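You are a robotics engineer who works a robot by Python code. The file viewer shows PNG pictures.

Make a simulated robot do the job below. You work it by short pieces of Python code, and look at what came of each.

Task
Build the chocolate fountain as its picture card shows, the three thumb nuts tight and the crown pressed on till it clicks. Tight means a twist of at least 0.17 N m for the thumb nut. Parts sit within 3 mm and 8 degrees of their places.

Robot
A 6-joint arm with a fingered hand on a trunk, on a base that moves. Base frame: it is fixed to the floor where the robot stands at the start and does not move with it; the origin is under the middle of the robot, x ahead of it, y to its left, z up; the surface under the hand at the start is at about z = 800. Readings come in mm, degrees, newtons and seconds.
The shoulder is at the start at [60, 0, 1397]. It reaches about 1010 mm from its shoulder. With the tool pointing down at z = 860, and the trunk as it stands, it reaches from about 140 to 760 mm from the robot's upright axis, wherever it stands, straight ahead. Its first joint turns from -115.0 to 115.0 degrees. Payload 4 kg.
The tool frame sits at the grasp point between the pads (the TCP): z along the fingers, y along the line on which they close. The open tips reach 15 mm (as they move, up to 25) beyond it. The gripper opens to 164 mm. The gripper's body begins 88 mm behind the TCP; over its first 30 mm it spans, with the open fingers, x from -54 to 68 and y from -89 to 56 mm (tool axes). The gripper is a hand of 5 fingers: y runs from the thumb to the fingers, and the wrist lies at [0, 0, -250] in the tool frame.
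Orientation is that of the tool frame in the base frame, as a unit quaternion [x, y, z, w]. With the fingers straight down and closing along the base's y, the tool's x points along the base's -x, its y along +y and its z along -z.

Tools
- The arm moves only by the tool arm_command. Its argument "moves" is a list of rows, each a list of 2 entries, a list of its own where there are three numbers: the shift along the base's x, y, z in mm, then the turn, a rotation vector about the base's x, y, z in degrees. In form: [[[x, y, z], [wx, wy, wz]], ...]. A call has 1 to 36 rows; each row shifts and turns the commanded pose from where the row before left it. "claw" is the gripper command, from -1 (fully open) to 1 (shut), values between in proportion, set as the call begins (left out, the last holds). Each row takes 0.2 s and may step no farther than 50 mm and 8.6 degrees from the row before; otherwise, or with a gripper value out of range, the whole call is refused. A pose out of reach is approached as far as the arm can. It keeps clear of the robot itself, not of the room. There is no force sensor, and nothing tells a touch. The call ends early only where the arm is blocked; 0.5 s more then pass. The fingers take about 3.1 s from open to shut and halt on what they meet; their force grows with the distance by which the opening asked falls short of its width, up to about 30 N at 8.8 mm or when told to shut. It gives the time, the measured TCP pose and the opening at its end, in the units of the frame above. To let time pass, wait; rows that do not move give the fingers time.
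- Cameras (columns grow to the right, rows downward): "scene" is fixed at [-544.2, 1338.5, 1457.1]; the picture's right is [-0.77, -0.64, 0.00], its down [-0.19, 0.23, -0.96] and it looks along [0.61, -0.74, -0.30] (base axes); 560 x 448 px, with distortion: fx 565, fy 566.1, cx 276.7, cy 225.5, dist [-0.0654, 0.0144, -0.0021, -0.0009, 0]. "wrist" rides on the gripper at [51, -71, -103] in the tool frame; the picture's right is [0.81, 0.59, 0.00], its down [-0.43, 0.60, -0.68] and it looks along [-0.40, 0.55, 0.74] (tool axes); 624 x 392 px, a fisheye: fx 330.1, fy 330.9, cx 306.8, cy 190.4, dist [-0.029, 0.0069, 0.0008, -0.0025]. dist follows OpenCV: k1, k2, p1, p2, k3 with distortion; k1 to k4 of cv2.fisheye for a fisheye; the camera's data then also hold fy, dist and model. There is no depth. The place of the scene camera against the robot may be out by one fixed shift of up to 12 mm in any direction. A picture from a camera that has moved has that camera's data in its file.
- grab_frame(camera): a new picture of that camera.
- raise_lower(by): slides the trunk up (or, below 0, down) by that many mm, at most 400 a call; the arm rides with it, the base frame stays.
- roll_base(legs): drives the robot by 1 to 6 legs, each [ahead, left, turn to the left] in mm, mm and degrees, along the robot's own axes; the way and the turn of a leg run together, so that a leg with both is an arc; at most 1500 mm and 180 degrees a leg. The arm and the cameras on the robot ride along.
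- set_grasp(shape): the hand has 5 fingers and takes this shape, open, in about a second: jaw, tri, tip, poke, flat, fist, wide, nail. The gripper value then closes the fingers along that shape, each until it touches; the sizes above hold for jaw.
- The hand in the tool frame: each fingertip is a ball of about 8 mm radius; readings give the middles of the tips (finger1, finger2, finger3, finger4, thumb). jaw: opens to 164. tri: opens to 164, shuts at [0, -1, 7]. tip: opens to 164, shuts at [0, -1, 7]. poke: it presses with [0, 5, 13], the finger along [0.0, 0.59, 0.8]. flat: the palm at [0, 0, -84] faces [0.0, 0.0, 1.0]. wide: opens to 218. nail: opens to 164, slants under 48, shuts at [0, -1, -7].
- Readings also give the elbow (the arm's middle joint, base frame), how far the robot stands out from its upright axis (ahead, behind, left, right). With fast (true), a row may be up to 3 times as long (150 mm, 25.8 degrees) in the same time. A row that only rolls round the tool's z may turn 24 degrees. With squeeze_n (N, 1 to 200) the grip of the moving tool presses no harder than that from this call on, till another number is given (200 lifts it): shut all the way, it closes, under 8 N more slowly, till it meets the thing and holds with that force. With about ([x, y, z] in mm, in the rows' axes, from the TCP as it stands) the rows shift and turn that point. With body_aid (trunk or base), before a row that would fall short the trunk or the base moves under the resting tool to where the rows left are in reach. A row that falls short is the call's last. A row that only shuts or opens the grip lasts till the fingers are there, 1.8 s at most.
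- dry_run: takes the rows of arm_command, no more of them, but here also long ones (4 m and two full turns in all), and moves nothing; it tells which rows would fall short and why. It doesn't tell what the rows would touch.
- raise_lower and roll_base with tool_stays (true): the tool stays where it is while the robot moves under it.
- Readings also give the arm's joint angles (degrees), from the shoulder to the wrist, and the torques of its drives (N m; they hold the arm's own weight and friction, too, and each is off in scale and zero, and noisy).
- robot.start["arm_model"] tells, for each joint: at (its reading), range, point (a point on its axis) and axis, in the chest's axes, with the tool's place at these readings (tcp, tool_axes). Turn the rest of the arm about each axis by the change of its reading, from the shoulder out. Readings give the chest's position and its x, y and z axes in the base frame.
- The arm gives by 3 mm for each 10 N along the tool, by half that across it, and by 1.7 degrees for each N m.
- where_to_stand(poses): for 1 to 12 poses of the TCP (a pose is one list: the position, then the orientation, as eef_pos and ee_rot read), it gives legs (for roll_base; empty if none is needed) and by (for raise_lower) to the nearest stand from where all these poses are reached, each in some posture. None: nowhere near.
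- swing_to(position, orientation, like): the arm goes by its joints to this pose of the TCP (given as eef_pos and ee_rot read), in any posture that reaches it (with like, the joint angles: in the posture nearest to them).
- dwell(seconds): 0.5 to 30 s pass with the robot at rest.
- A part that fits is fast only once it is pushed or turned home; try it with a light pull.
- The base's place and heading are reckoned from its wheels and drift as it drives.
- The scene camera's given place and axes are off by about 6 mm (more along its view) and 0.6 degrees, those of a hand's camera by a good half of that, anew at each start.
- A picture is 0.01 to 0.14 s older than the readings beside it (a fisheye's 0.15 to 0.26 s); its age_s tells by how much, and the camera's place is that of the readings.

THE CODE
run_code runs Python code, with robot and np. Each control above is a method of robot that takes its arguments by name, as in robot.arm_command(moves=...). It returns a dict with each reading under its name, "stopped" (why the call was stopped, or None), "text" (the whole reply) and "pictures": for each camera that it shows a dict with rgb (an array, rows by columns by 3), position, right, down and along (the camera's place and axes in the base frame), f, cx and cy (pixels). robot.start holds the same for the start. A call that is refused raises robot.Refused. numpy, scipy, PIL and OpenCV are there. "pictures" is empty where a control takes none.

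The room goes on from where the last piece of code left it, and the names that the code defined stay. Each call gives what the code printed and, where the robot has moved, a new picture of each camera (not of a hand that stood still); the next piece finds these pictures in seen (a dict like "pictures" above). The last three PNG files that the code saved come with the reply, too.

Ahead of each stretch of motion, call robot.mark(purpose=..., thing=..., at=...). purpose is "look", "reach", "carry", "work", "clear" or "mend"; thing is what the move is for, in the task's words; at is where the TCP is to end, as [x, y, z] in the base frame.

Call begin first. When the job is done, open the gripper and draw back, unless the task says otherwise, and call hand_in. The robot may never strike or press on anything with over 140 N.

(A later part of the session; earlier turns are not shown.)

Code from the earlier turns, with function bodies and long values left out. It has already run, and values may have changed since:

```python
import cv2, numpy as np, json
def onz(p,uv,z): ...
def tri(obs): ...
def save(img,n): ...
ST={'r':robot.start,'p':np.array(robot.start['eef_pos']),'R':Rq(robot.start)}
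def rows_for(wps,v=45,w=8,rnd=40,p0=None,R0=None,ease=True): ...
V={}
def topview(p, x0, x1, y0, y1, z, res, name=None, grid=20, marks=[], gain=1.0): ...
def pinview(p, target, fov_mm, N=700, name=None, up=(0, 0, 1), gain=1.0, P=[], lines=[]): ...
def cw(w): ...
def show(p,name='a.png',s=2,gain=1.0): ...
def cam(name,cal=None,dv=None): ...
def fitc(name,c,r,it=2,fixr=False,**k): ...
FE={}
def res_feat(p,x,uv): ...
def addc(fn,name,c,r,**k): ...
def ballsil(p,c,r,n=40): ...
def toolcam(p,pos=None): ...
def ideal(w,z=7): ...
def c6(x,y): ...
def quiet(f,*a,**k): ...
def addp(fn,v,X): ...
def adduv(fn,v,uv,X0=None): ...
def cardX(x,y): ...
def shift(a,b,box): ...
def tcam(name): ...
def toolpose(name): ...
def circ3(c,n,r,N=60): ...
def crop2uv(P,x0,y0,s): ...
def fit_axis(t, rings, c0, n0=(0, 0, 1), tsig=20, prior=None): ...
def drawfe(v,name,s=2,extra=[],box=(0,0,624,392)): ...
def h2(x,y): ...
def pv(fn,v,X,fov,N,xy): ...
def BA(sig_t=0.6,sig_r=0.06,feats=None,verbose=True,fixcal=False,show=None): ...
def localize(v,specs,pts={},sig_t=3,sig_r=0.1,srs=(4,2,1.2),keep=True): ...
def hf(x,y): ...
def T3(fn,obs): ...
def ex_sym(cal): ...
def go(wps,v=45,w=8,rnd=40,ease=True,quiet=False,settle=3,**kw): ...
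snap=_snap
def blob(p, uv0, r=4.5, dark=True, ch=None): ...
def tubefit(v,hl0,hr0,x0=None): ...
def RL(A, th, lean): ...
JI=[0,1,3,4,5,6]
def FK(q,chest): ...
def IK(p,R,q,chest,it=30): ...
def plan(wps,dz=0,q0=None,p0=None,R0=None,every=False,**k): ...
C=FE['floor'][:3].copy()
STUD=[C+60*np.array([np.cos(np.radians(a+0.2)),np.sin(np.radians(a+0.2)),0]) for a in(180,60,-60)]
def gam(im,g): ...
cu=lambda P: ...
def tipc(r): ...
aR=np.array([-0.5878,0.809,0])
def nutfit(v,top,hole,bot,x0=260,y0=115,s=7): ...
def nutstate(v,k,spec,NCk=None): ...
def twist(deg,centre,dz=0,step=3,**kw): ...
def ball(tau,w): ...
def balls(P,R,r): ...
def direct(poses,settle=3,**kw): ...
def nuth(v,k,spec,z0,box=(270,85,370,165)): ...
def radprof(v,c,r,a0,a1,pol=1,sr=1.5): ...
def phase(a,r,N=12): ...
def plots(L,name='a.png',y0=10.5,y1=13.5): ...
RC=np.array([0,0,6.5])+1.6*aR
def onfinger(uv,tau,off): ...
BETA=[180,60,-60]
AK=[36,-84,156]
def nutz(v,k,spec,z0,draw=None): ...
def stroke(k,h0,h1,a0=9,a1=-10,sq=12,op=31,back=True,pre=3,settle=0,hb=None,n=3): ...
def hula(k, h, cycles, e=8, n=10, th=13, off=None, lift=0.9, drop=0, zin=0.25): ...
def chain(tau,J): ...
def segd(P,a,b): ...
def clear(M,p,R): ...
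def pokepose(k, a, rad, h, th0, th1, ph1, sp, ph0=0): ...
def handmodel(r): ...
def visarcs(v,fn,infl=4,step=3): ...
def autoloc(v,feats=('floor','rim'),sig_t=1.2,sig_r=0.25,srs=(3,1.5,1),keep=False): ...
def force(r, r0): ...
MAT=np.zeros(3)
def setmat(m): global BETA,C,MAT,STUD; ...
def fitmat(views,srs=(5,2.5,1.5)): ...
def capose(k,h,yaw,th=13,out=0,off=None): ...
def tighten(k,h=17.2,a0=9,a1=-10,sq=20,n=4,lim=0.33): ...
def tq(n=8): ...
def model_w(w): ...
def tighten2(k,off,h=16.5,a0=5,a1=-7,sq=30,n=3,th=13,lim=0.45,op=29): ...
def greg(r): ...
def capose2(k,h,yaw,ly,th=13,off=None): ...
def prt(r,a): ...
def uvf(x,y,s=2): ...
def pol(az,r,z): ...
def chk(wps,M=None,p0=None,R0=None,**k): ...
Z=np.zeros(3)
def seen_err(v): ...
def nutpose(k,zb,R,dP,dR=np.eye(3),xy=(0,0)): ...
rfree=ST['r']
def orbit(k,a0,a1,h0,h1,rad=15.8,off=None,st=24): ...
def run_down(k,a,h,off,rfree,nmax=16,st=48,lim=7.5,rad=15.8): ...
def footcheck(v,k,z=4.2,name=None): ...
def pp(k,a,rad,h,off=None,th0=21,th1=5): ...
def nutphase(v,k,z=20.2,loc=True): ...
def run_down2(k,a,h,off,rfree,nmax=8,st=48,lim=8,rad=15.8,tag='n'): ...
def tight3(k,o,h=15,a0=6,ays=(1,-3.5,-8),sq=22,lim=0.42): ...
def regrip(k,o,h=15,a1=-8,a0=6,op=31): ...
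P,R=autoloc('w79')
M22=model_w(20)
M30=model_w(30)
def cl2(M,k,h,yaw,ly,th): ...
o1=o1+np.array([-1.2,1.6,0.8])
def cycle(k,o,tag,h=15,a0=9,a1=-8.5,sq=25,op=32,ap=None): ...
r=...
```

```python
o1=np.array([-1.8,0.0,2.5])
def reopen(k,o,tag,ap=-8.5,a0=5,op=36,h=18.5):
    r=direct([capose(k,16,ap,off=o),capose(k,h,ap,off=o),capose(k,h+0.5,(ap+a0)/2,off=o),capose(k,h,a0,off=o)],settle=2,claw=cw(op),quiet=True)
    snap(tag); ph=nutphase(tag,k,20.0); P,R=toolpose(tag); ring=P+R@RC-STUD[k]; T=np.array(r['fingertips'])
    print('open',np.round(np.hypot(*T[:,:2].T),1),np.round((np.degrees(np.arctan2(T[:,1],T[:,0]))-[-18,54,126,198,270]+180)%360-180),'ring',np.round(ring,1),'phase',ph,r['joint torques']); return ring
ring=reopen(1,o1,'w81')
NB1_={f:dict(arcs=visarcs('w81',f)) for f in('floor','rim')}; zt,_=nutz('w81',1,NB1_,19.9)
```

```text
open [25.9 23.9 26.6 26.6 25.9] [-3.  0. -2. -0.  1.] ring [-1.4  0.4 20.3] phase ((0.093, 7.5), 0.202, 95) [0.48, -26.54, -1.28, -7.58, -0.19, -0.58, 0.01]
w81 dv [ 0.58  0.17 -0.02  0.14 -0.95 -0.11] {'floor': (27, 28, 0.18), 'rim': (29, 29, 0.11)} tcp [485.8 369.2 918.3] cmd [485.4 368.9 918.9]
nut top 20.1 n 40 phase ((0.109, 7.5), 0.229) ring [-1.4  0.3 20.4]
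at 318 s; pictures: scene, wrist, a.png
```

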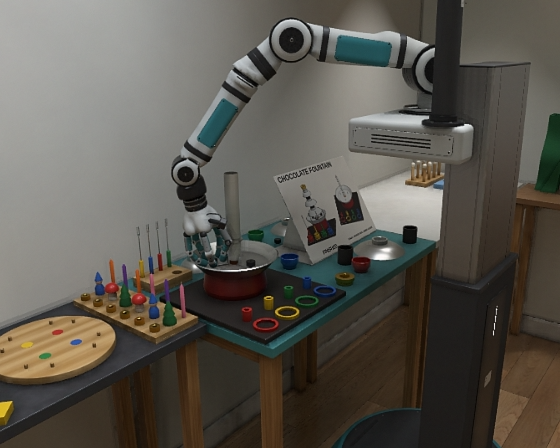

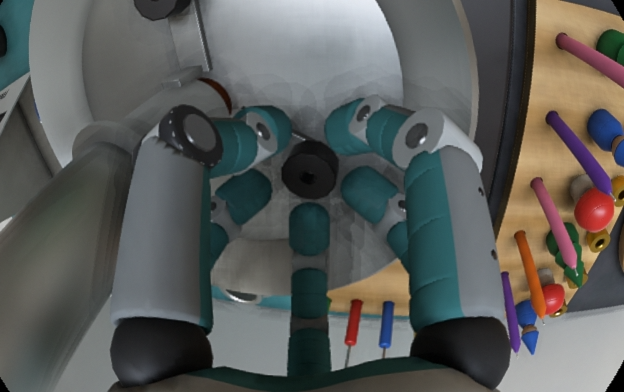

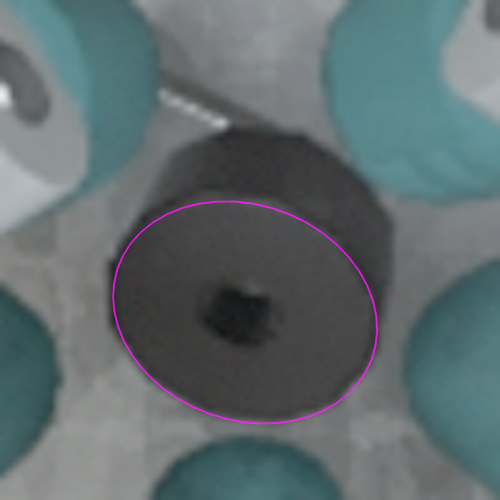

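```python
def tight4(k,o,h=15,a0=5,ays=(1,-3,-7),sq=25,lim=0.42,lead=3.0):
    r=direct([capose(k,h+0.5,a0,off=o),capose(k,h,a0,off=o)],settle=3,claw=1,squeeze_n=sq,quiet=True); prt(r,a0); print(np.round(np.hypot(*np.array(r['fingertips'])[:,:2].T),1),r['grip_width'])
    for i,yaw in enumerate(ays):
        f=np.radians(AK[k]+MAT[2]+yaw+216-90); d=lead*(i+1)/len(ays)*np.array([np.cos(f),np.sin(f),0])
        r=direct([capose(k,h,yaw,off=o+d)],settle=0,quiet=True); prt(r,yaw)
        if r['joint torques'][6]>lim: break
    return r
o1=np.array([-0.3,-1.0,0.6]); r=tight4(1,o1)
```

```text
5 [1.19, -26.59, -0.45, -5.82, -0.42, 0.83, 0.04] err [ 1.4  0.3 -3.9] tip az [-4.  4.  1. -4.  1.] [7.7 5.2 5.9 6.8 5.6]
[18.3 15.7 15.1 16.8 18.8] 22.3
1 [-2.17, -25.87, -0.68, -6.33, 0.39, 0.43, 0.07] err [ 1.9 -0.8 -3.6] tip az [-4. -3. -4. -4.  1.] [7.7 4.9 6.1 6.8 5.6]
-3 [-3.58, -25.65, -0.48, -6.31, 1.36, 0.23, 0.26] err [ 2.1 -1.8 -3.9] tip az [-8. -3. -5. -4.  1.] [6.6 4.5 5.7 6.8 5.6]
-7 [-5.07, -25.89, -0.11, -6.85, 1.82, 0.15, 0.27] err [ 2.3 -3.  -3.9] tip az [-8. -3. -5. -4.  1.] [7.1 4.5 5.7 6.8 5.6]
at 322 s; pictures: scene, wrist
```

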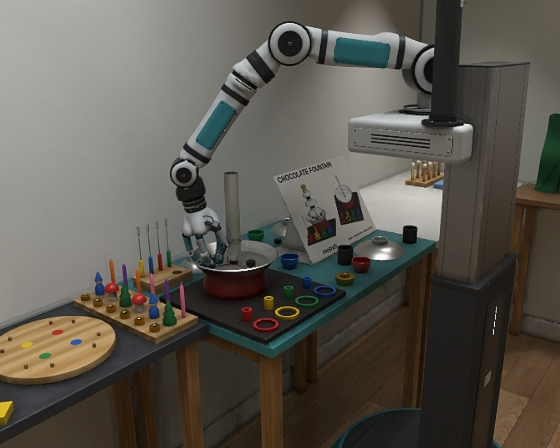

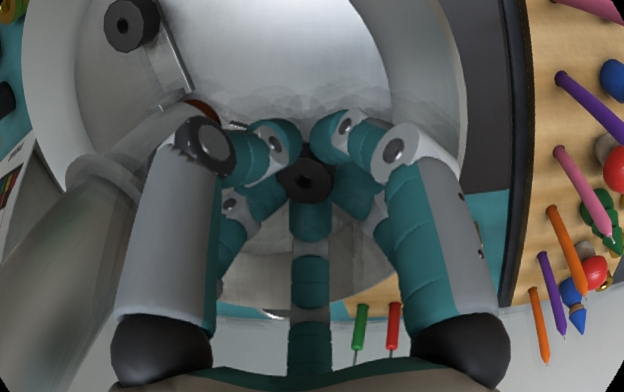

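```python
ring=reopen(1,np.array([-1.0,0.0,2.5]),'w82',ap=-7)
o1=np.array([-1.0,0.0,2.5])-np.r_[ring[:2],ring[2]-18.5]+np.array([0.2,-0.5,0]); print(o1)
r=tight4(1,o1,lead=3.5,ays=(0.5,-3.5,-7.5),sq=28)
```

```text
open [25.9 24.2 25.6 26.3 26.3] [-1. -1. -3. -0. -1.] ring [-0.6  0.3 20.9] phase ((0.094, 1.5), 0.209, 94) [-0.42, -26.13, -0.64, -7.2, 0.04, -0.46, -0.05]
[-0.18131694 -0.82660413  0.07447334]
5 [1.57, -26.54, -0.61, -5.42, -0.6, 0.89, 0.05] err [ 1.9  2.1 -1.8] tip az [-2.  9. -1. -3.  1.] [6.5 5.1 6.3 6.5 6.5]
[17.2 15.  15.  18.1 20.2] 22.5
0.5 [-0.35, -26.14, 0.01, -6.7, 0.08, 0.24, 0.12] err [ 2.3 -0.1 -3. ] tip az [-8.  2. -3. -3.  1.] [6.1 5.  4.8 6.5 6.5]
-3.5 [-3.91, -26.94, -0.3, -7.68, 1.26, -0.66, 0.3] err [ 2.7 -1.1 -3.1] tip az [-8. -5. -3. -7.  1.] [6.  4.2 4.8 6.1 6.5]
-7.5 [-6.55, -26.31, -0.84, -7.58, 2.37, -0.13, 0.27] err [ 2.9 -1.6 -2.8] tip az [26. -7. -3. -2.  1.] [4.6 4.6 4.8 6.2 6.5]
at 327 s; pictures: scene, wrist
```

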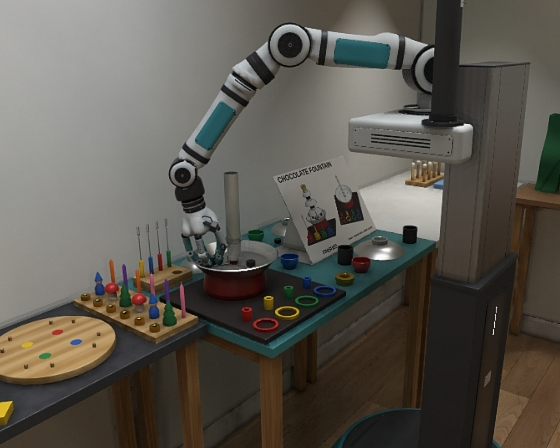

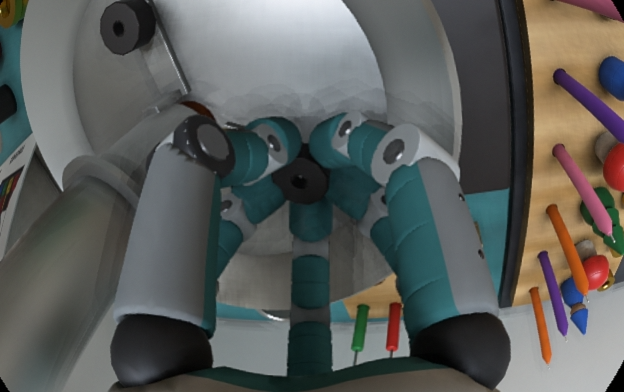

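```python
ring=reopen(1,np.array([-1.0,0.0,2.5]),'w83',ap=-7.5,a0=5.5)
o1=np.array([-1.0,0.0,2.5])-np.r_[ring[:2],ring[2]-18.5]+np.array([0.0,0.2,0]); print(o1)
r=tight4(1,o1,a0=5.5,lead=3.5,ays=(0.5,-3.5,-7.5),sq=30)
```

```text
open [25.5 23.2 26.4 25.8 26.5] [-1.  1.  2. -0.  1.] ring [-1.6  0.9 20.4] phase ((0.081, 28.0), 0.222, 92) [-0.82, -26.04, 0.05, -7.7, 0.19, -0.64, 0.03]
[ 0.63254617 -0.70769298  0.57318292]
5.5 [0.93, -27.53, -0.19, -6.19, -0.54, 0.71, 0.05] err [-1.1  1.7 -2.8] tip az [-2. -5.  4. -2.  1.] [5.5 4.5 6.4 6.1 6. ]
[15.2 15.6 17.2 18.2 17.6] 22.6
0.5 [0.62, -27.43, 0.05, -8.1, -0.46, 0.16, 0.03] err [-0.3  0.1 -2.8] tip az [-4. -8. -3. -4.  1.] [6.5 5.2 5.3 5.8 6. ]
-3.5 [-1.26, -27.06, -0.45, -8.69, 0.26, -0.14, 0.2] err [-0.1 -1.  -2.8] tip az [-8. -8. -5. -8.  1.] [5.5 5.2 5.1 5.3 6. ]
-7.5 [-3.21, -26.77, -0.32, -8.07, 1.17, -0.4, 0.27] err [-0.2 -1.3 -1.9] tip az [ -8. -13.  -5.  -9.   1.] [5.5 5.2 5.1 5.7 6. ]
at 332 s; pictures: scene, wrist
```

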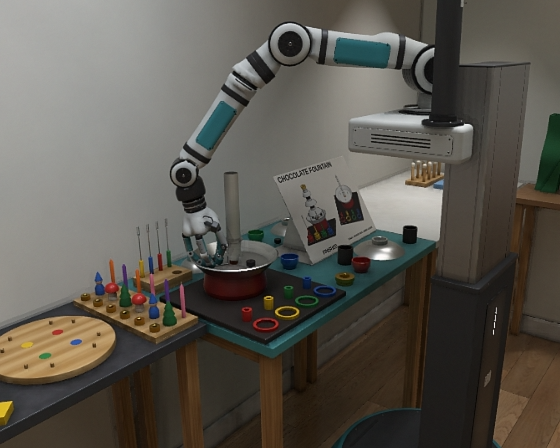

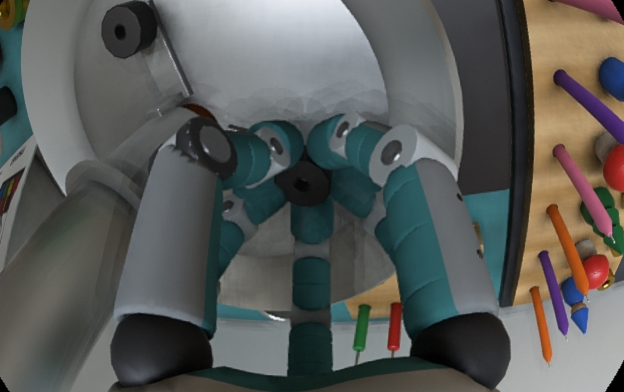

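```python
def more(k,o,steps,h=15,lim=0.40):
    for yaw,lead in steps:
        f=np.radians(AK[k]+MAT[2]+yaw+216-90); d=lead*np.array([np.cos(f),np.sin(f),0])
        r=direct([capose(k,h,yaw,off=o+d)],settle=0,quiet=True); prt(r,(yaw,lead)); F=force(r,V['w83']['r'] if k==1 else rfree); print('   F',F)
        if r['joint torques'][6]>lim or np.hypot(*F[:2])>13: break
    return r
r=more(1,o1,[(-8.2,5.3),(-8.8,7.0)])
```

```text
(-8.2, 5.3) [-5.44, -27.22, 0.14, -9.34, 1.63, -0.87, 0.37] err [ 0.3 -2.6 -1.9] tip az [-2. -3. -4. -7.  1.] [5.6 4.2 4.6 6.3 6. ]
   F [ 4.3 -6.7 -2.1]
(-8.8, 7.0) [-6.3, -29.37, -0.25, -10.17, 2.15, -1.36, 0.28] err [ 1.2 -3.2 -2.5] tip az [-2.  4.  1.  3.  1.] [5.9 4.1 6.1 7.1 6. ]
   F [  4.4 -10.   -3. ]
at 333 s; pictures: scene, wrist
```

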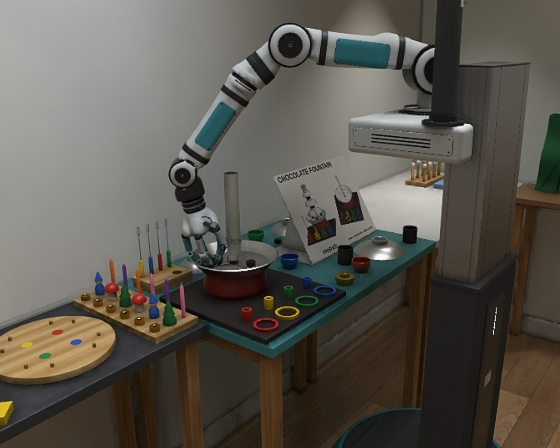

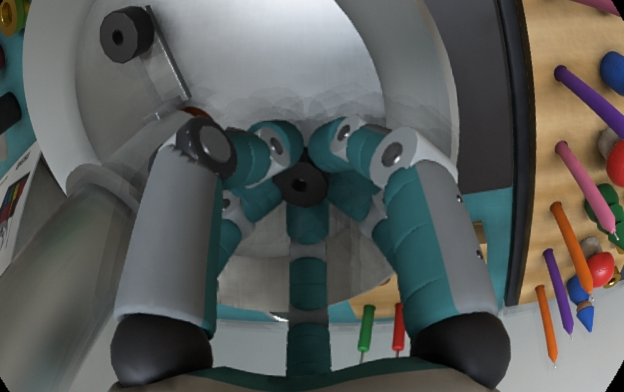

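```python
robot.mark(purpose='clear',thing='thumb nut',at=np.round(capose(1,24,0)[0]).tolist())
o=np.array([-1.0,0.5,2.5]); f=np.array([-0.3,0.95,0])
r=direct([capose(1,15,-8.5,off=o1+4*f),capose(1,18,-7,off=o+f),capose(1,21,-3,off=o),capose(1,24,0,off=o)],settle=2,claw=cw(37))
snap('w84'); print(nutphase('w84',1,20.0)); snap('s84','scene'); print('fountain',shift('s66','s84',(195,268,270,298)),'mat',shift('s66','s84',(235,295,340,335)))
show(V['w84'],'a.png',2,1.6)
```

```text
t 335.0 pos [486.2, 371.6, 923.2] err [-0.2  2.1 -1.2] [-0.1  0.2  0.1] grip 36.3 stop None
  J [-42.6, 71.6, 0.0, 72.3, -4.8, 48.7, 22.9] T [-0.41, -25.57, -0.03, -6.12, -0.03, 0.04, 0.03]
((0.079, 16.5), 0.214, 96)
fountain [-0.13  0.11  0.98] mat [0.03 0.01 0.99]
at 335 s; pictures: scene, wrist, a.png
```

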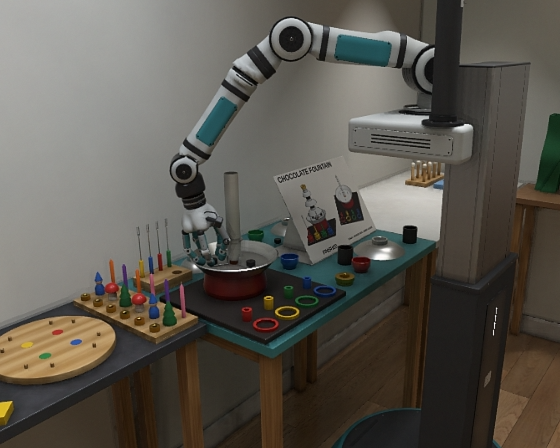

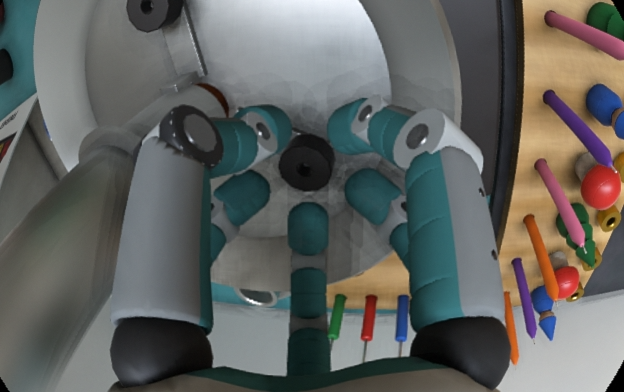

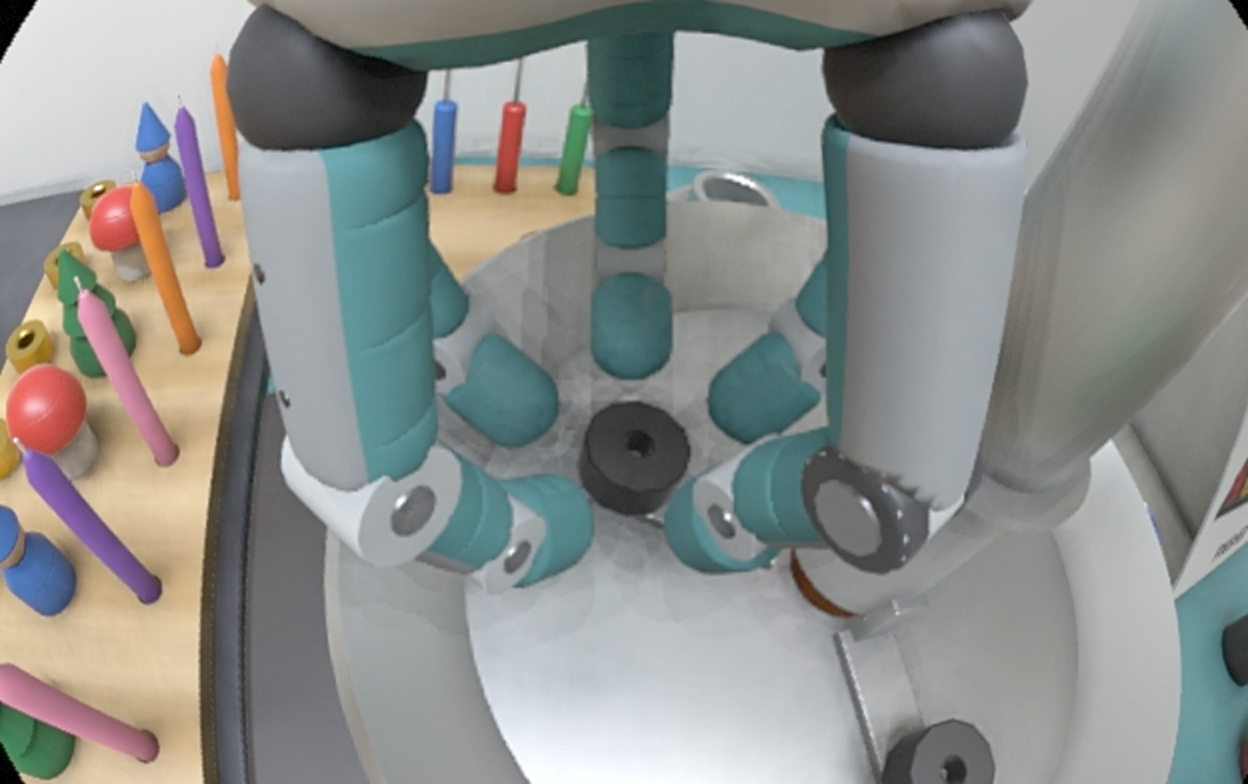

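```python
print('nut1 phase',nutphase('w79',0,19.8,loc=False))
for v in ('w23','w24','w25'): print(v,np.round(cam(v)['position']),np.round(cam(v)['along'],2))
show(V['w23'],'a.png',2,1.4); show(V['w25'],'b.png',2,1.4)
im,_=pinview(cam('s84'),[600,-80,900],520,N=900,name='c.png',gain=1.3)
```

```text
nut1 phase ((0.06, 21.0), 0.197, 35)
w23 [ 550.  129. 1233.] [ 0.66 -0.12 -0.74]
w24 [ 603.  100. 1131.] [ 0.67 -0.06 -0.74]
w25 [ 607.   99. 1165.] [ 0.67 -0.06 -0.74]
at 335 s; pictures: a.png, b.png, c.png
```

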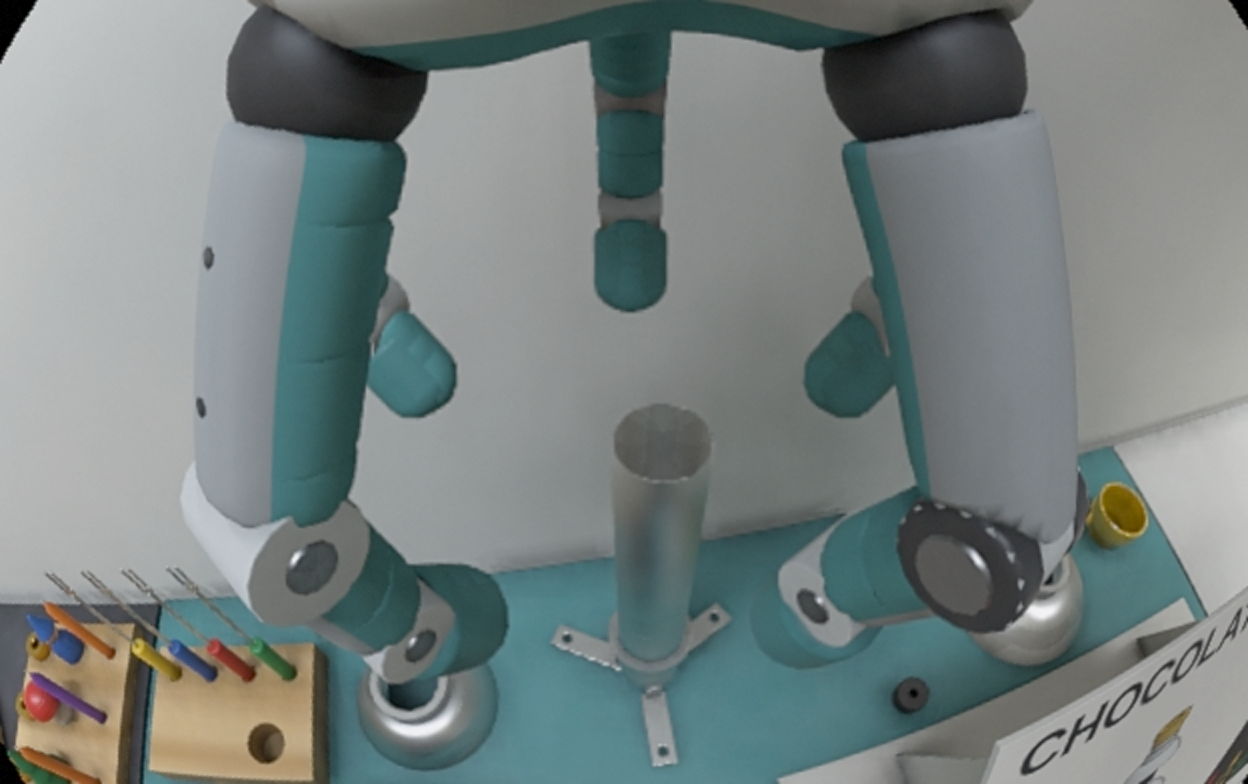

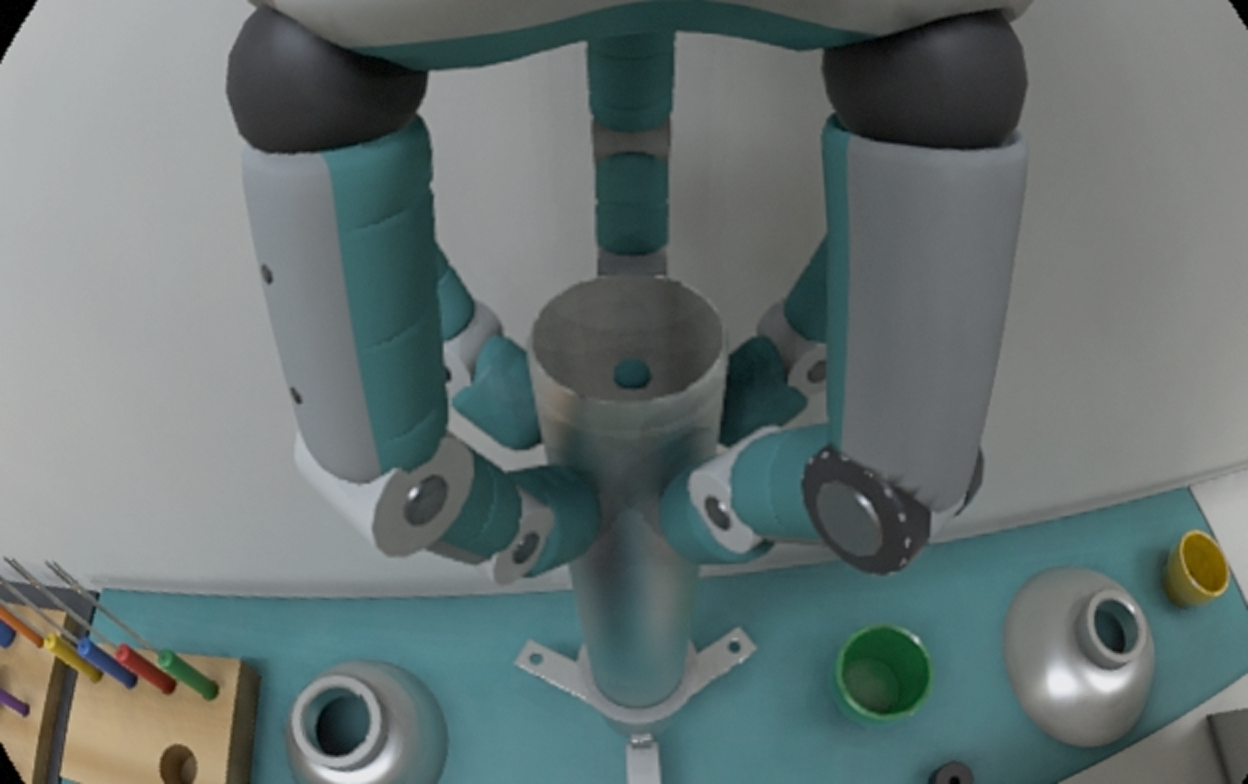

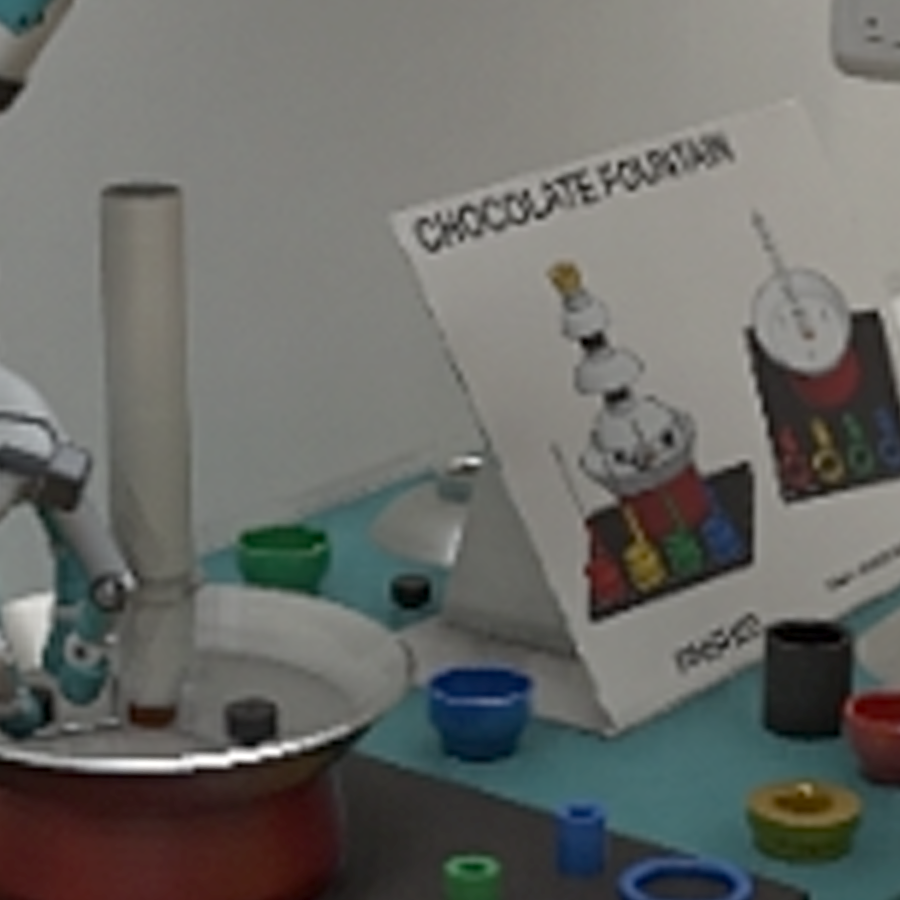

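```python
for v,k in[('w57',0),('w59',0),('w60',0),('w61',0),('w64',0),('w65',0),('w76',1),('w77',1),('w79',1),('w800',1),('w81',1),('w82',1),('w83',1),('w84',1)]:
    r_=V[v]['r']; P,R=toolpose(v); T=np.array(r_['fingertips']); b=np.radians(BETA[k]); eo=np.array([np.cos(b),np.sin(b),0]); et=np.array([-eo[1],eo[0],0]); ring=P+R@RC-STUD[k]
    print(v,'ring o,t,z',np.round([ring@eo,ring@et,ring[2]],1),'model',np.round(clear(handmodel(r_),P+1.6*R@aR,R),1),'rad',np.round(np.hypot(*T[:,:2].T),1),'z',T[:,2],'j4,j6',r_['joint torques'][3],r_['joint torques'][5])
```

```text
w57 ring o,t,z [ 1.3 -0.2 22.2] model [-0.   3.3] rad [23.9 23.2 23.1 23.8 24.3] z [5.6 6.1 6.5 6.6 6.2] j4,j6 -2.95 0.36
w59 ring o,t,z [-0.9 -0.8 24.2] model [-0.6  5.8] rad [24.2 24.2 23.7 23.9 24.4] z [5.7 7.4 6.8 6.8 5.6] j4,j6 -2.85 0.32
w60 ring o,t,z [ 0.1 -1.  19.1] model [3.9 7.1] rad [17.1 15.2 12.9 15.  17.3] z [3.7 3.  1.9 2.9 4.3] j4,j6 -3.1 0.01
w61 ring o,t,z [ 0.3  1.8 23.8] model [3.4 3.4] rad [25.6 26.7 26.8 25.7 25.6] z [6.9 6.7 6.4 5.9 6.8] j4,j6 -2.38 0.31
w64 ring o,t,z [-0.7 -0.  17.5] model [1.1 1.5] rad [23.5 24.4 24.2 23.6 24.4] z [6.  5.3 6.2 5.7 5.6] j4,j6 -1.54 -0.06
w65 ring o,t,z [-0.2  0.  14. ] model [7.3 3.2] rad [17.9 16.4 16.6 16.8 18. ] z [3.4 4.9 5.4 5.5 5.8] j4,j6 -3.79 -0.43
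w76 ring o,t,z [ 2.5 -1.7 28.5] model [2.1 5.9] rad [23.4 24.7 24.6 23.8 24.6] z [7.4 6.6 6.3 7.  6.7] j4,j6 -6.37 0.51
w77 ring o,t,z [-1.2 -0.3 18.5] model [0.1 4.1] rad [23.4 21.9 24.6 23.8 24.6] z [7.4 5.8 6.3 7.  6.7] j4,j6 -6.69 -0.04
w79 ring o,t,z [-1.1 -2.3 14.3] model [1.5 3.7] rad [17.4 16.9 16.7 16.6 17.4] z [5.8 4.4 5.6 6.6 6.2] j4,j6 -7.22 -0.01
w800 ring o,t,z [-0.8  3.5 16.5] model [1.6 4.1] rad [23.  20.1 22.  21.5 22.9] z [6.4 3.1 6.1 5.7 5.6] j4,j6 -6.27 -0.22
w81 ring o,t,z [-0.4  1.4 20.4] model [3.2 3.1] rad [25.9 23.9 26.6 26.6 25.9] z [5.8 5.8 6.8 6.1 6.9] j4,j6 -7.58 -0.58
w82 ring o,t,z [-0.   0.7 20.9] model [1.5 3. ] rad [25.9 24.2 25.6 26.3 26.3] z [6.7 5.7 7.6 6.6 7.7] j4,j6 -7.2 -0.46
w83 ring o,t,z [-0.1  1.9 20.4] model [3.5 3.4] rad [25.5 23.2 26.4 25.8 26.5] z [6.7 4.9 7.3 7.7 5.3] j4,j6 -7.7 -0.64
w84 ring o,t,z [ 2.3  2.3 25.8] model [4.8 3.8] rad [26.2 25.2 26.2 26.4 26.1] z [6.8 7.6 7.1 5.6 7.2] j4,j6 -6.12 0.04
at 335 s; pictures: none, as the robot has not moved
```

```python
robot.mark(purpose='work',thing='thumb nut',at=np.round(capose(1,17,-3,11)[0]).tolist())
P,R=toolpose('w84'); ring=P+R@RC-STUD[1]; o1=np.array([-1.0,0.5,2.5])-np.r_[ring[:2],ring[2]-24]+np.array([0.4,-0.9,0]); print(ring,o1)
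rf=ST['r']
def look(tag,k,r):
    snap(tag); quiet(autoloc,tag); P,R=toolpose(tag); b=np.radians(BETA[k]); eo=np.array([np.cos(b),np.sin(b),0]); et=np.array([-eo[1],eo[0],0]); ring=P+R@RC-STUD[k]
    print('    ring o,t,z',np.round([ring@eo,ring@et,ring[2]],1),'model',np.round(clear(handmodel(r),P+1.6*R@aR,R),1),'F',force(r,rf),'rad',np.round(np.hypot(*np.array(r['fingertips'])[:,:2].T),1)); return ring
r=direct([capose(1,21,3,11.5,off=o1),capose(1,18.3,3,11.5,off=o1)],settle=2,quiet=True); ring=look('w85',1,r)
o1=o1-np.r_[0.5*ring[:2],np.clip(ring[2]-18.3,-1,1)]
r=direct([capose(1,16.8,3,11.5,off=o1)],settle=4,claw=1,squeeze_n=25,quiet=True); prt(r,3); look('w86',1,r)
for i,(yaw,lead) in enumerate([(-0.5,1.8),(-3,3.6),(-4,5.2)]):
    f=np.radians(AK[1]+yaw+126); d=lead*np.array([np.cos(f),np.sin(f),0])
    r=direct([capose(1,16.8,yaw,11.5,off=o1+d)],settle=0,quiet=True); prt(r,yaw); look('w87%d'%i,1,r)
    if r['joint torques'][6]>0.4 or np.hypot(*force(r,rf)[:2])>13: break
```

```text
[-0.76423056  3.1671476  25.78319114] [ 0.16423056 -3.5671476   0.71680886]
    ring o,t,z [-2.4  0.2 20.3] model [1.1 4.1] F [-0.5 -0.3  0.9] rad [26.2 25.7 26.2 26.4 26.1]
3 [1.24, -26.69, -0.11, -5.85, -0.23, 0.7, 0.01] err [-0.1  1.8 -2.3] tip az [ 2.  0.  5. -3. -2.] [7.6 7.3 6.1 6.9 6.2]
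    ring o,t,z [ 0.7 -0.5 15.5] model [1.7 2.6] F [ 0.4  2.4 -3.5] rad [17.3 16.2 15.2 17.5 20.1]
-0.5 [-2.09, -25.52, -0.5, -6.47, 0.65, 0.42, 0.2] err [ 0.8  0.  -2.6] tip az [-4. -4. -3. -7.  1.] [6.5 6.3 4.  5.4 5.8]
    ring o,t,z [ 0.8 -0.7 15.3] model [4.6 3.6] F [ 3.4 -1.9 -2.1] rad [17.9 15.3 14.5 17.1 19.3]
-3 [-3.6, -25.78, -0.49, -7.8, 1.23, -0.25, 0.28] err [ 1.5 -1.8 -2.7] tip az [-4. -4. -5.  3.  1.] [6.5 6.3 4.5 7.3 6.1]
    ring o,t,z [ 0.9 -0.8 15.3] model [2.6 3.6] F [ 3.7 -5.9 -0.9] rad [17.9 15.3 13.6 17.4 21.2]
-4 [-6.47, -25.63, -0.25, -7.43, 2.1, -0.79, 0.38] err [ 2.4 -3.3 -3.8] tip az [-5. -7. -3. -3.  1.] [6.3 6.4 4.7 7.  6.1]
    ring o,t,z [ 1.  -0.5 15. ] model [5.2 3.3] F [  5.9 -10.4   1.7] rad [17.6 14.7 15.1 17.5 21.2]
at 339 s; pictures: scene, wrist
```

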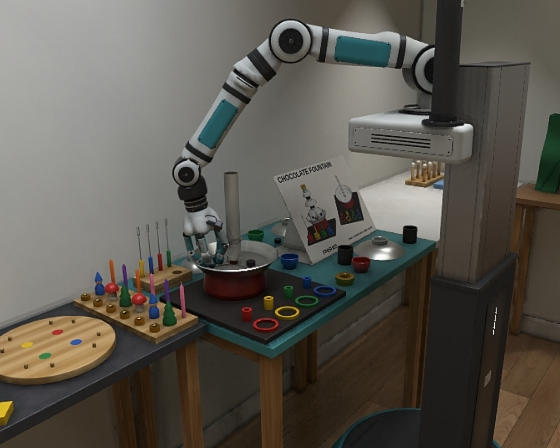

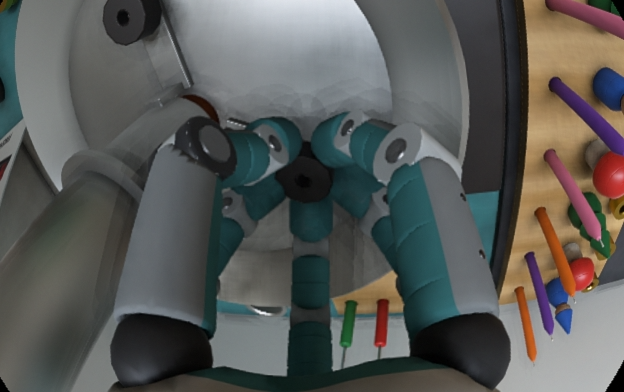

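```python
robot.mark(purpose='clear',thing='thumb nut',at=np.round(capose(1,27,0)[0]).tolist())
f=np.array([-0.3,0.95,0])
r=direct([capose(1,16.8,-4,11.5,off=o1+2.5*f),capose(1,19,-3,11.5,off=o1+1*f),capose(1,23,-1,12.5,off=o1+f),capose(1,27,0,off=o1+f)],settle=2,claw=cw(37))
snap('w88'); print(nutphase('w88',1,20.0))
# card geometry
p23=cam('w23'); p25=cam('w25'); p24=cam('w24')
print('card TL',tri([p23,cam('s84')],[uvf(998,742),pinview(cam('s84'),[600,-80,900],520,N=900)[1](389,218)]) if False else '')
im=topview(p23,540,800,-420,160,800,0.6,'a.png',grid=40,gain=1.3); im=topview(p25,540,800,-420,160,800,0.6,'b.png',grid=40,gain=1.3)
```

```text
t 340.7 pos [488.2, 368.3, 922.0] err [ 0.3  0.9 -2.6] [-0.   0.2 -0.1] grip 37.9 stop None
  J [-42.3, 71.5, 0.0, 72.4, -4.8, 48.8, 22.7] T [-0.22, -25.76, -0.32, -6.53, 0.0, 0.28, 0.14]
((0.086, 16.0), 0.231, 97)
card TL 
at 341 s; pictures: scene, wrist, a.png, b.png
```

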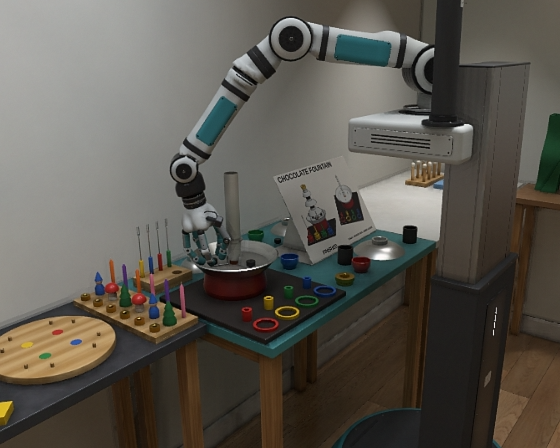

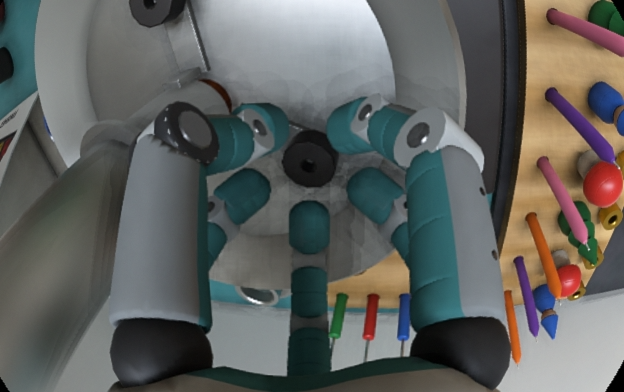

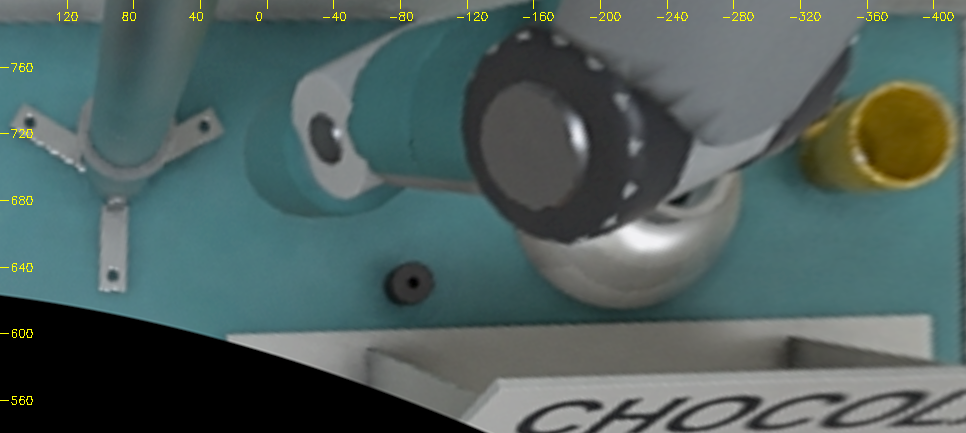

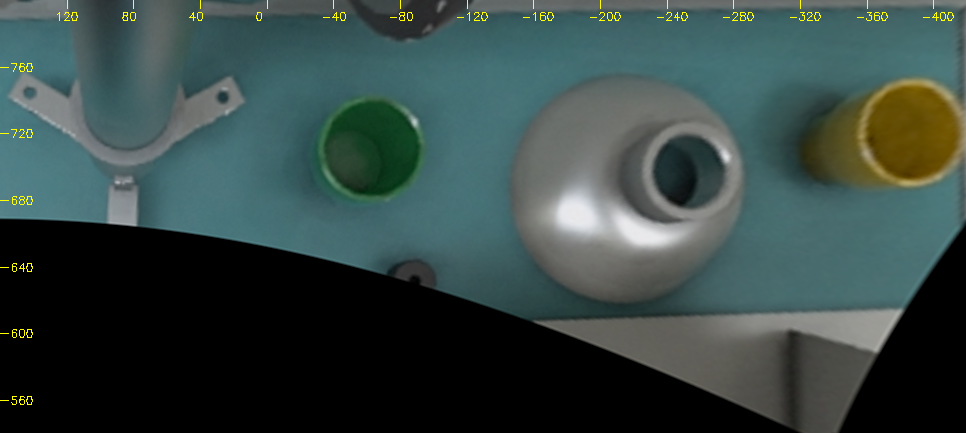

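```python
sc=cam('s84'); _,bk=pinview(sc,[600,-80,900],520,N=900)
TL,e=tri([(p23,uvf(998,742)),(sc,bk(389,217))]); print('TL',TL,e)
print('BL',onz(sc,[bk(612,735)],800),'gusset foot',onz(p23,[uvf(899,754)],802),onz(sc,[bk(440,615)],802))
# nut 3
N3,e=tri([(p23,uvf(914,694)),(p25,uvf(955,779)),(sc,bk(411,582))]); print('N3',N3,e,onz(p23,[uvf(914,694)],815.5),onz(p25,[uvf(955,779)],815.5))
_,c,rr=fitc('w25',[703,-47,834],28,sr=4,step=6); _,c,rr=fitc('w25',[700,-347,834],28,sr=5,step=6); _,c,rr=fitc('w25',[687,-216,801],68,sr=4,step=6,arcs=[(-20,240)]); _,c,rr=fitc('w25',[687,-216,840],25,sr=4,step=6)
snap('s88','scene'); sc=cam('s88'); r=ST['r']; p_,R_,pts,axs=FK(r['joint angles'],np.array(r['chest position'])); print(np.round(pts))
im,bk2=pinview(sc,[400,330,1230],760,N=950,gain=1.2,P=pts+[p_],lines=[np.array(pts[2:]+[p_])]); save(im,'a.png')
```

```text
TL [ 558.857427     22.93631782 1062.30273178] [array([0.4, 0. ]), array([ 0. , -0.1])]
BL [[413.1562147   15.31924394 800.        ]] gusset foot [[590.55833008 -61.47667584 802.        ]] [[599.12341478 -69.45995258 802.        ]]
N3 [630.13294089 -82.23332765 812.20096872] [array([0.5, 1.8]), array([ 0.4, -1.7]), array([ 0.3, -0. ])] [[626.81410998 -80.33079364 815.5       ]] [[631.79349097 -81.51814199 815.5       ]]
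w25 c [701.22 -47.83 834.  ] r 25.97 n 58 / 60 mad 0.31
w25 c [ 703.17 -346.04  834.  ] r 27.16 n 11 / 11 mad 0.59
w25 c [ 687.54 -212.77  801.  ] r 68.26 n 34 / 37 mad 0.35
w25 c [ 683.41 -217.7   840.  ] r 24.88 n 23 / 23 mad 0.47
[[  60.    3. 1297.]
 [  60.    3. 1397.]
 [ 316.  237. 1473.]
 [ 396.  309. 1391.]
 [ 516.  418. 1169.]
 [ 508.  405. 1101.]]
at 341 s; pictures: a.png
```

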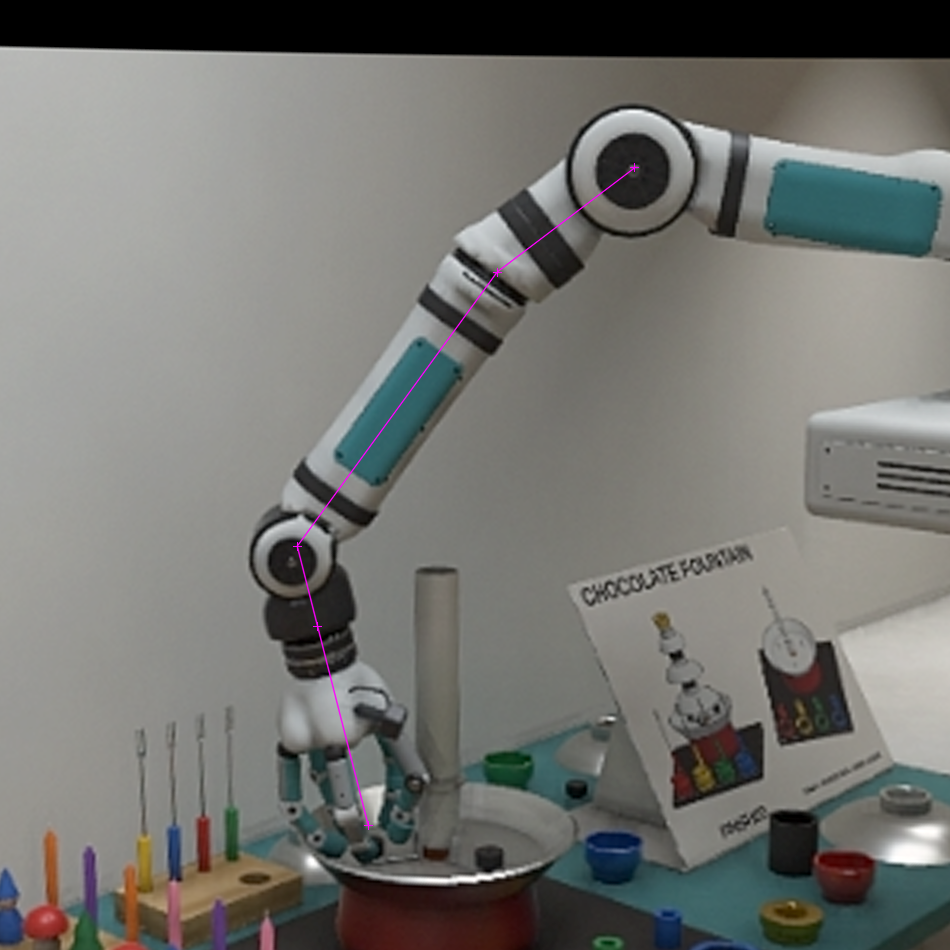

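```python
from scipy.spatial import cKDTree
def rev(c,prof,d=4):
    P=[]
    for (r0,z0),(r1,z1) in zip(prof[:-1],prof[1:]):
        for u in np.linspace(0,1,max(2,int(np.hypot(r1-r0,z1-z0)/d)+1)):
            r_,z_=r0+(r1-r0)*u,z0+(z1-z0)*u; a=np.linspace(0,2*np.pi,max(1,int(2*np.pi*r_/d)),endpoint=False); P.append(np.c_[c[0]+r_*np.cos(a),c[1]+r_*np.sin(a),np.full(len(a),z_)])
    return np.vstack(P)
def quad(a,b,c,d_,d=5):
    a,b,c,d_=[np.array(x,float) for x in(a,b,c,d_)]; n=int(max(np.linalg.norm(b-a),np.linalg.norm(c-d_))/d)+2; m=int(max(np.linalg.norm(d_-a),np.linalg.norm(c-b))/d)+2
    u,v=np.meshgrid(np.linspace(0,1,n),np.linspace(0,1,m)); u=u.reshape(-1,1); v=v.reshape(-1,1); return (1-v)*((1-u)*a+u*b)+v*((1-u)*d_+u*c)
W={}
def setw(k,P): W[k]=cKDTree(P)
setw('card',np.vstack([quad((413,22,800),(425,-402,800),(571,-401,1062),(559,23,1062)),quad((415,-61.5,802),(591,-61.5,802),(492,-61.5,940),(492,-61.5,940)),quad((423,-314,802),(598,-314,802),(499,-314,940),(499,-314,940))]))
setw('wall',quad((789,-500,800),(789,600,800),(789,600,1300),(789,-500,1300),8))
CUP=[(0,800),(21,800),(28.5,822),(29,835)]
OB={'cupB':(459,71),'cupR':(265,-28),'cupG':(701,-48),'cupY':(703,-346)}
for k,c in OB.items(): setw(k,rev(c,CUP))
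setw('mid',rev((687,-214),[(68,800),(55,817),(26,830),(25,841)])); setw('small',rev((691,247),[(48,800),(40,817),(26,830),(25,841)])); setw('big',rev((310,-225),[(86,800),(65,817),(26,830),(25,841)]))
setw('sp1',rev((347,-62),[(25,800),(25,857)])); setw('sp2',rev((278,-372),[(25,800),(25,857)])); setw('crown',rev((257.5,70.7),[(24,800),(28,822),(15,822)]))
setw('tube',rev(C,[(20,900),(20,953),(25,953),(25,958),(20,958),(20,1141),(0,1141)],3)); setw('bowl',rev(C,[(75,814),(75,885),(93,889),(120,912),(120,916),(117,916),(93,891.5),(0,891.5)]))
FK_={'G':(706.4,339),'R':(705.9,373),'B':(706.4,407),'Y':(706,441.3)}
for k,c in FK_.items(): setw('fork'+k,rev(c,[(6,828),(6,878),(2,878),(2,955),(5,958),(5,979)],3))
setw('rack',quad((625,318,828),(730,318,828),(730,462,828),(625,462,828)))
setw('candles',np.vstack([rev((x,y),[(14,800),(14,880),(5,905)]) for x in range(430,760,30) for y in (537,580)]))
for k in 'RYGB': setw('sock'+k,rev(FE['sock'+k],[(11,813),(11,846)])); setw('ring'+k,rev(FE['ring'+k],[(30,813),(30,825),(23,825)]))
def armsph(q,ch):
    p_,R_,pts,axs=FK(q,ch); S=[]
    for a,b,r0,r1 in[(pts[1],pts[2],55,50),(pts[2],pts[3],48,48),(pts[3],pts[4],39,37),(pts[4],pts[5],38,38)]:
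        for u in np.linspace(0,1,max(3,int(np.linalg.norm(b-a)/20))): S.append(np.r_[a+(b-a)*u,r0+(r1-r0)*u])
    for s_ in(-1,1): S+= [np.r_[pts[4]+s_*22*axs[4],38],np.r_[pts[2]+s_*25*axs[2],55]]
    return np.array(S)
CAMS=[np.array([51,-71,-103,20]),np.array([35,-48,-118,16])]
def coll(wps,M=None,held=None,p0=None,R0=None,q0=None,dch=(0,0,0),show_=25,skip=(),rnd=40,ret=False):
    M=handmodel(ST['r']) if M is None else M; M=np.vstack([M,CAMS]+([held] if held is not None else []))
    rows,poses=rows_for(wps,v=10,w=2.5,p0=p0,R0=R0,ease=False,rnd=rnd); q=np.array(ST['r']['joint angles'] if q0 is None else q0,float); ch=np.array(ST['r']['chest position'])+dch
    best={}; Q=[]; em=0
    for p,R in poses:
        q,e=IK(p,R,q,ch); Q.append(q); em=max(em,e); H=np.c_[p+(M[:,:3]+1.6*aR)@R.T,M[:,3]]; A=armsph(q,ch)
        for nm,S in(('hand',H),('arm',A)):
            for k,t in W.items():
                if k in skip: continue
                d=t.query(S[:,:3],distance_upper_bound=130)[0]-S[:,3]; m=d.min()
                if m<best.get((k,nm),(1e9,))[0]: best[(k,nm)]=(m,np.round(p).astype(int).tolist())
        m=(H[:,2]-H[:,3]).min()-800
        if m<best.get(('table','hand'),(1e9,))[0]: best[('table','hand')]=(m,np.round(p).astype(int).tolist())
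    Q=np.array(Q); print('end',np.round(q[JI]),'min',np.round(Q[:,JI].min(0)),'max',np.round(Q[:,JI].max(0)),'step',np.round(np.abs(np.diff(Q,axis=0)).max(),1) if len(Q)>1 else 0,'err',round(em,1))
    print('  '+'; '.join('%s/%s %.0f @%s'%(k[0],k[1],v[0],v[1]) for k,v in sorted(best.items(),key=lambda x:x[1][0]) if v[0]<show_)); return q
AK[2]=12
N3=np.array([629.,-81,815.5]); R3=RL(61,13,-12); pg3=np.r_[N3[:2],813.5]-R3@RC
pe,Re=capose(1,45,0,out=6,off=Z)
w3=[(pe,Re),(pol(45,112,972),RL(-3,12,48)),(pol(0,135,975),RL(15,10,20)),(np.array([650,130,955.]),RL(42,10,0)),(np.array([655,-20,915.]),RL(57,12,-8)),(pg3-62*R3[:,2],R3),(pg3-38*R3[:,2],R3)]
q=coll(w3); q=coll([(pg3,R3)],p0=w3[-1][0],R0=R3,q0=q)
```

```text
end [   9.   85.   56.    1.   52. -107.] min [ -42.   69.   56.   -5.   49. -107.] max [ 9. 85. 73.  3. 57. 23.] step 3.2 err 0.0
  tube/hand 6 @[489, 371, 934]; bowl/hand 12 @[489, 371, 934]; cupG/hand 17 @[638, -84, 857]
end [   9.   90.   52.    1.   51. -106.] min [   9.   86.   52.    1.   51. -107.] max [   9.   90.   55.    1.   52. -106.] step 1.3 err 0.0
  table/hand -2 @[630, -83, 820]; cupG/hand 6 @[630, -83, 820]; card/hand 18 @[630, -83, 820]
at 341 s; pictures: none, as the robot has not moved
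```

```python
robot.mark(purpose='reach',thing='thumb nut',at=np.round(pg3).tolist())
w3[-1]=(pg3-38*R3[:,2]+[0,0,3],R3)
r=go(w3,v=38,w=8,rnd=40)
snap('w89'); show(V['w89'],'a.png',2,1.4); print(r['fingertips'],toolpose('w89')[0],ST['p'])
```

```text
t 345.0 pos [639.7, -84.6, 856.9] err [ 1.7 -0.1 -3.1] [-0.3  0.1  0.1] grip 37.8 stop None
  J [8.7, 84.7, 0.0, 56.2, 0.7, 52.1, -106.2] T [-1.33, -27.96, -0.25, -7.11, -0.22, 0.4, 0.02]
[[24.7, -8.1, 6.1], [15.7, 21.3, 6.7], [-15.1, 21.1, 6.1], [-24.6, -7.6, 5.8], [-0.5, -26.7, 5.7]] [640.45026378 -85.19935959 857.11389052] [638.02757857 -84.48312331 859.96470581]
at 345 s; pictures: scene, wrist, a.png
```

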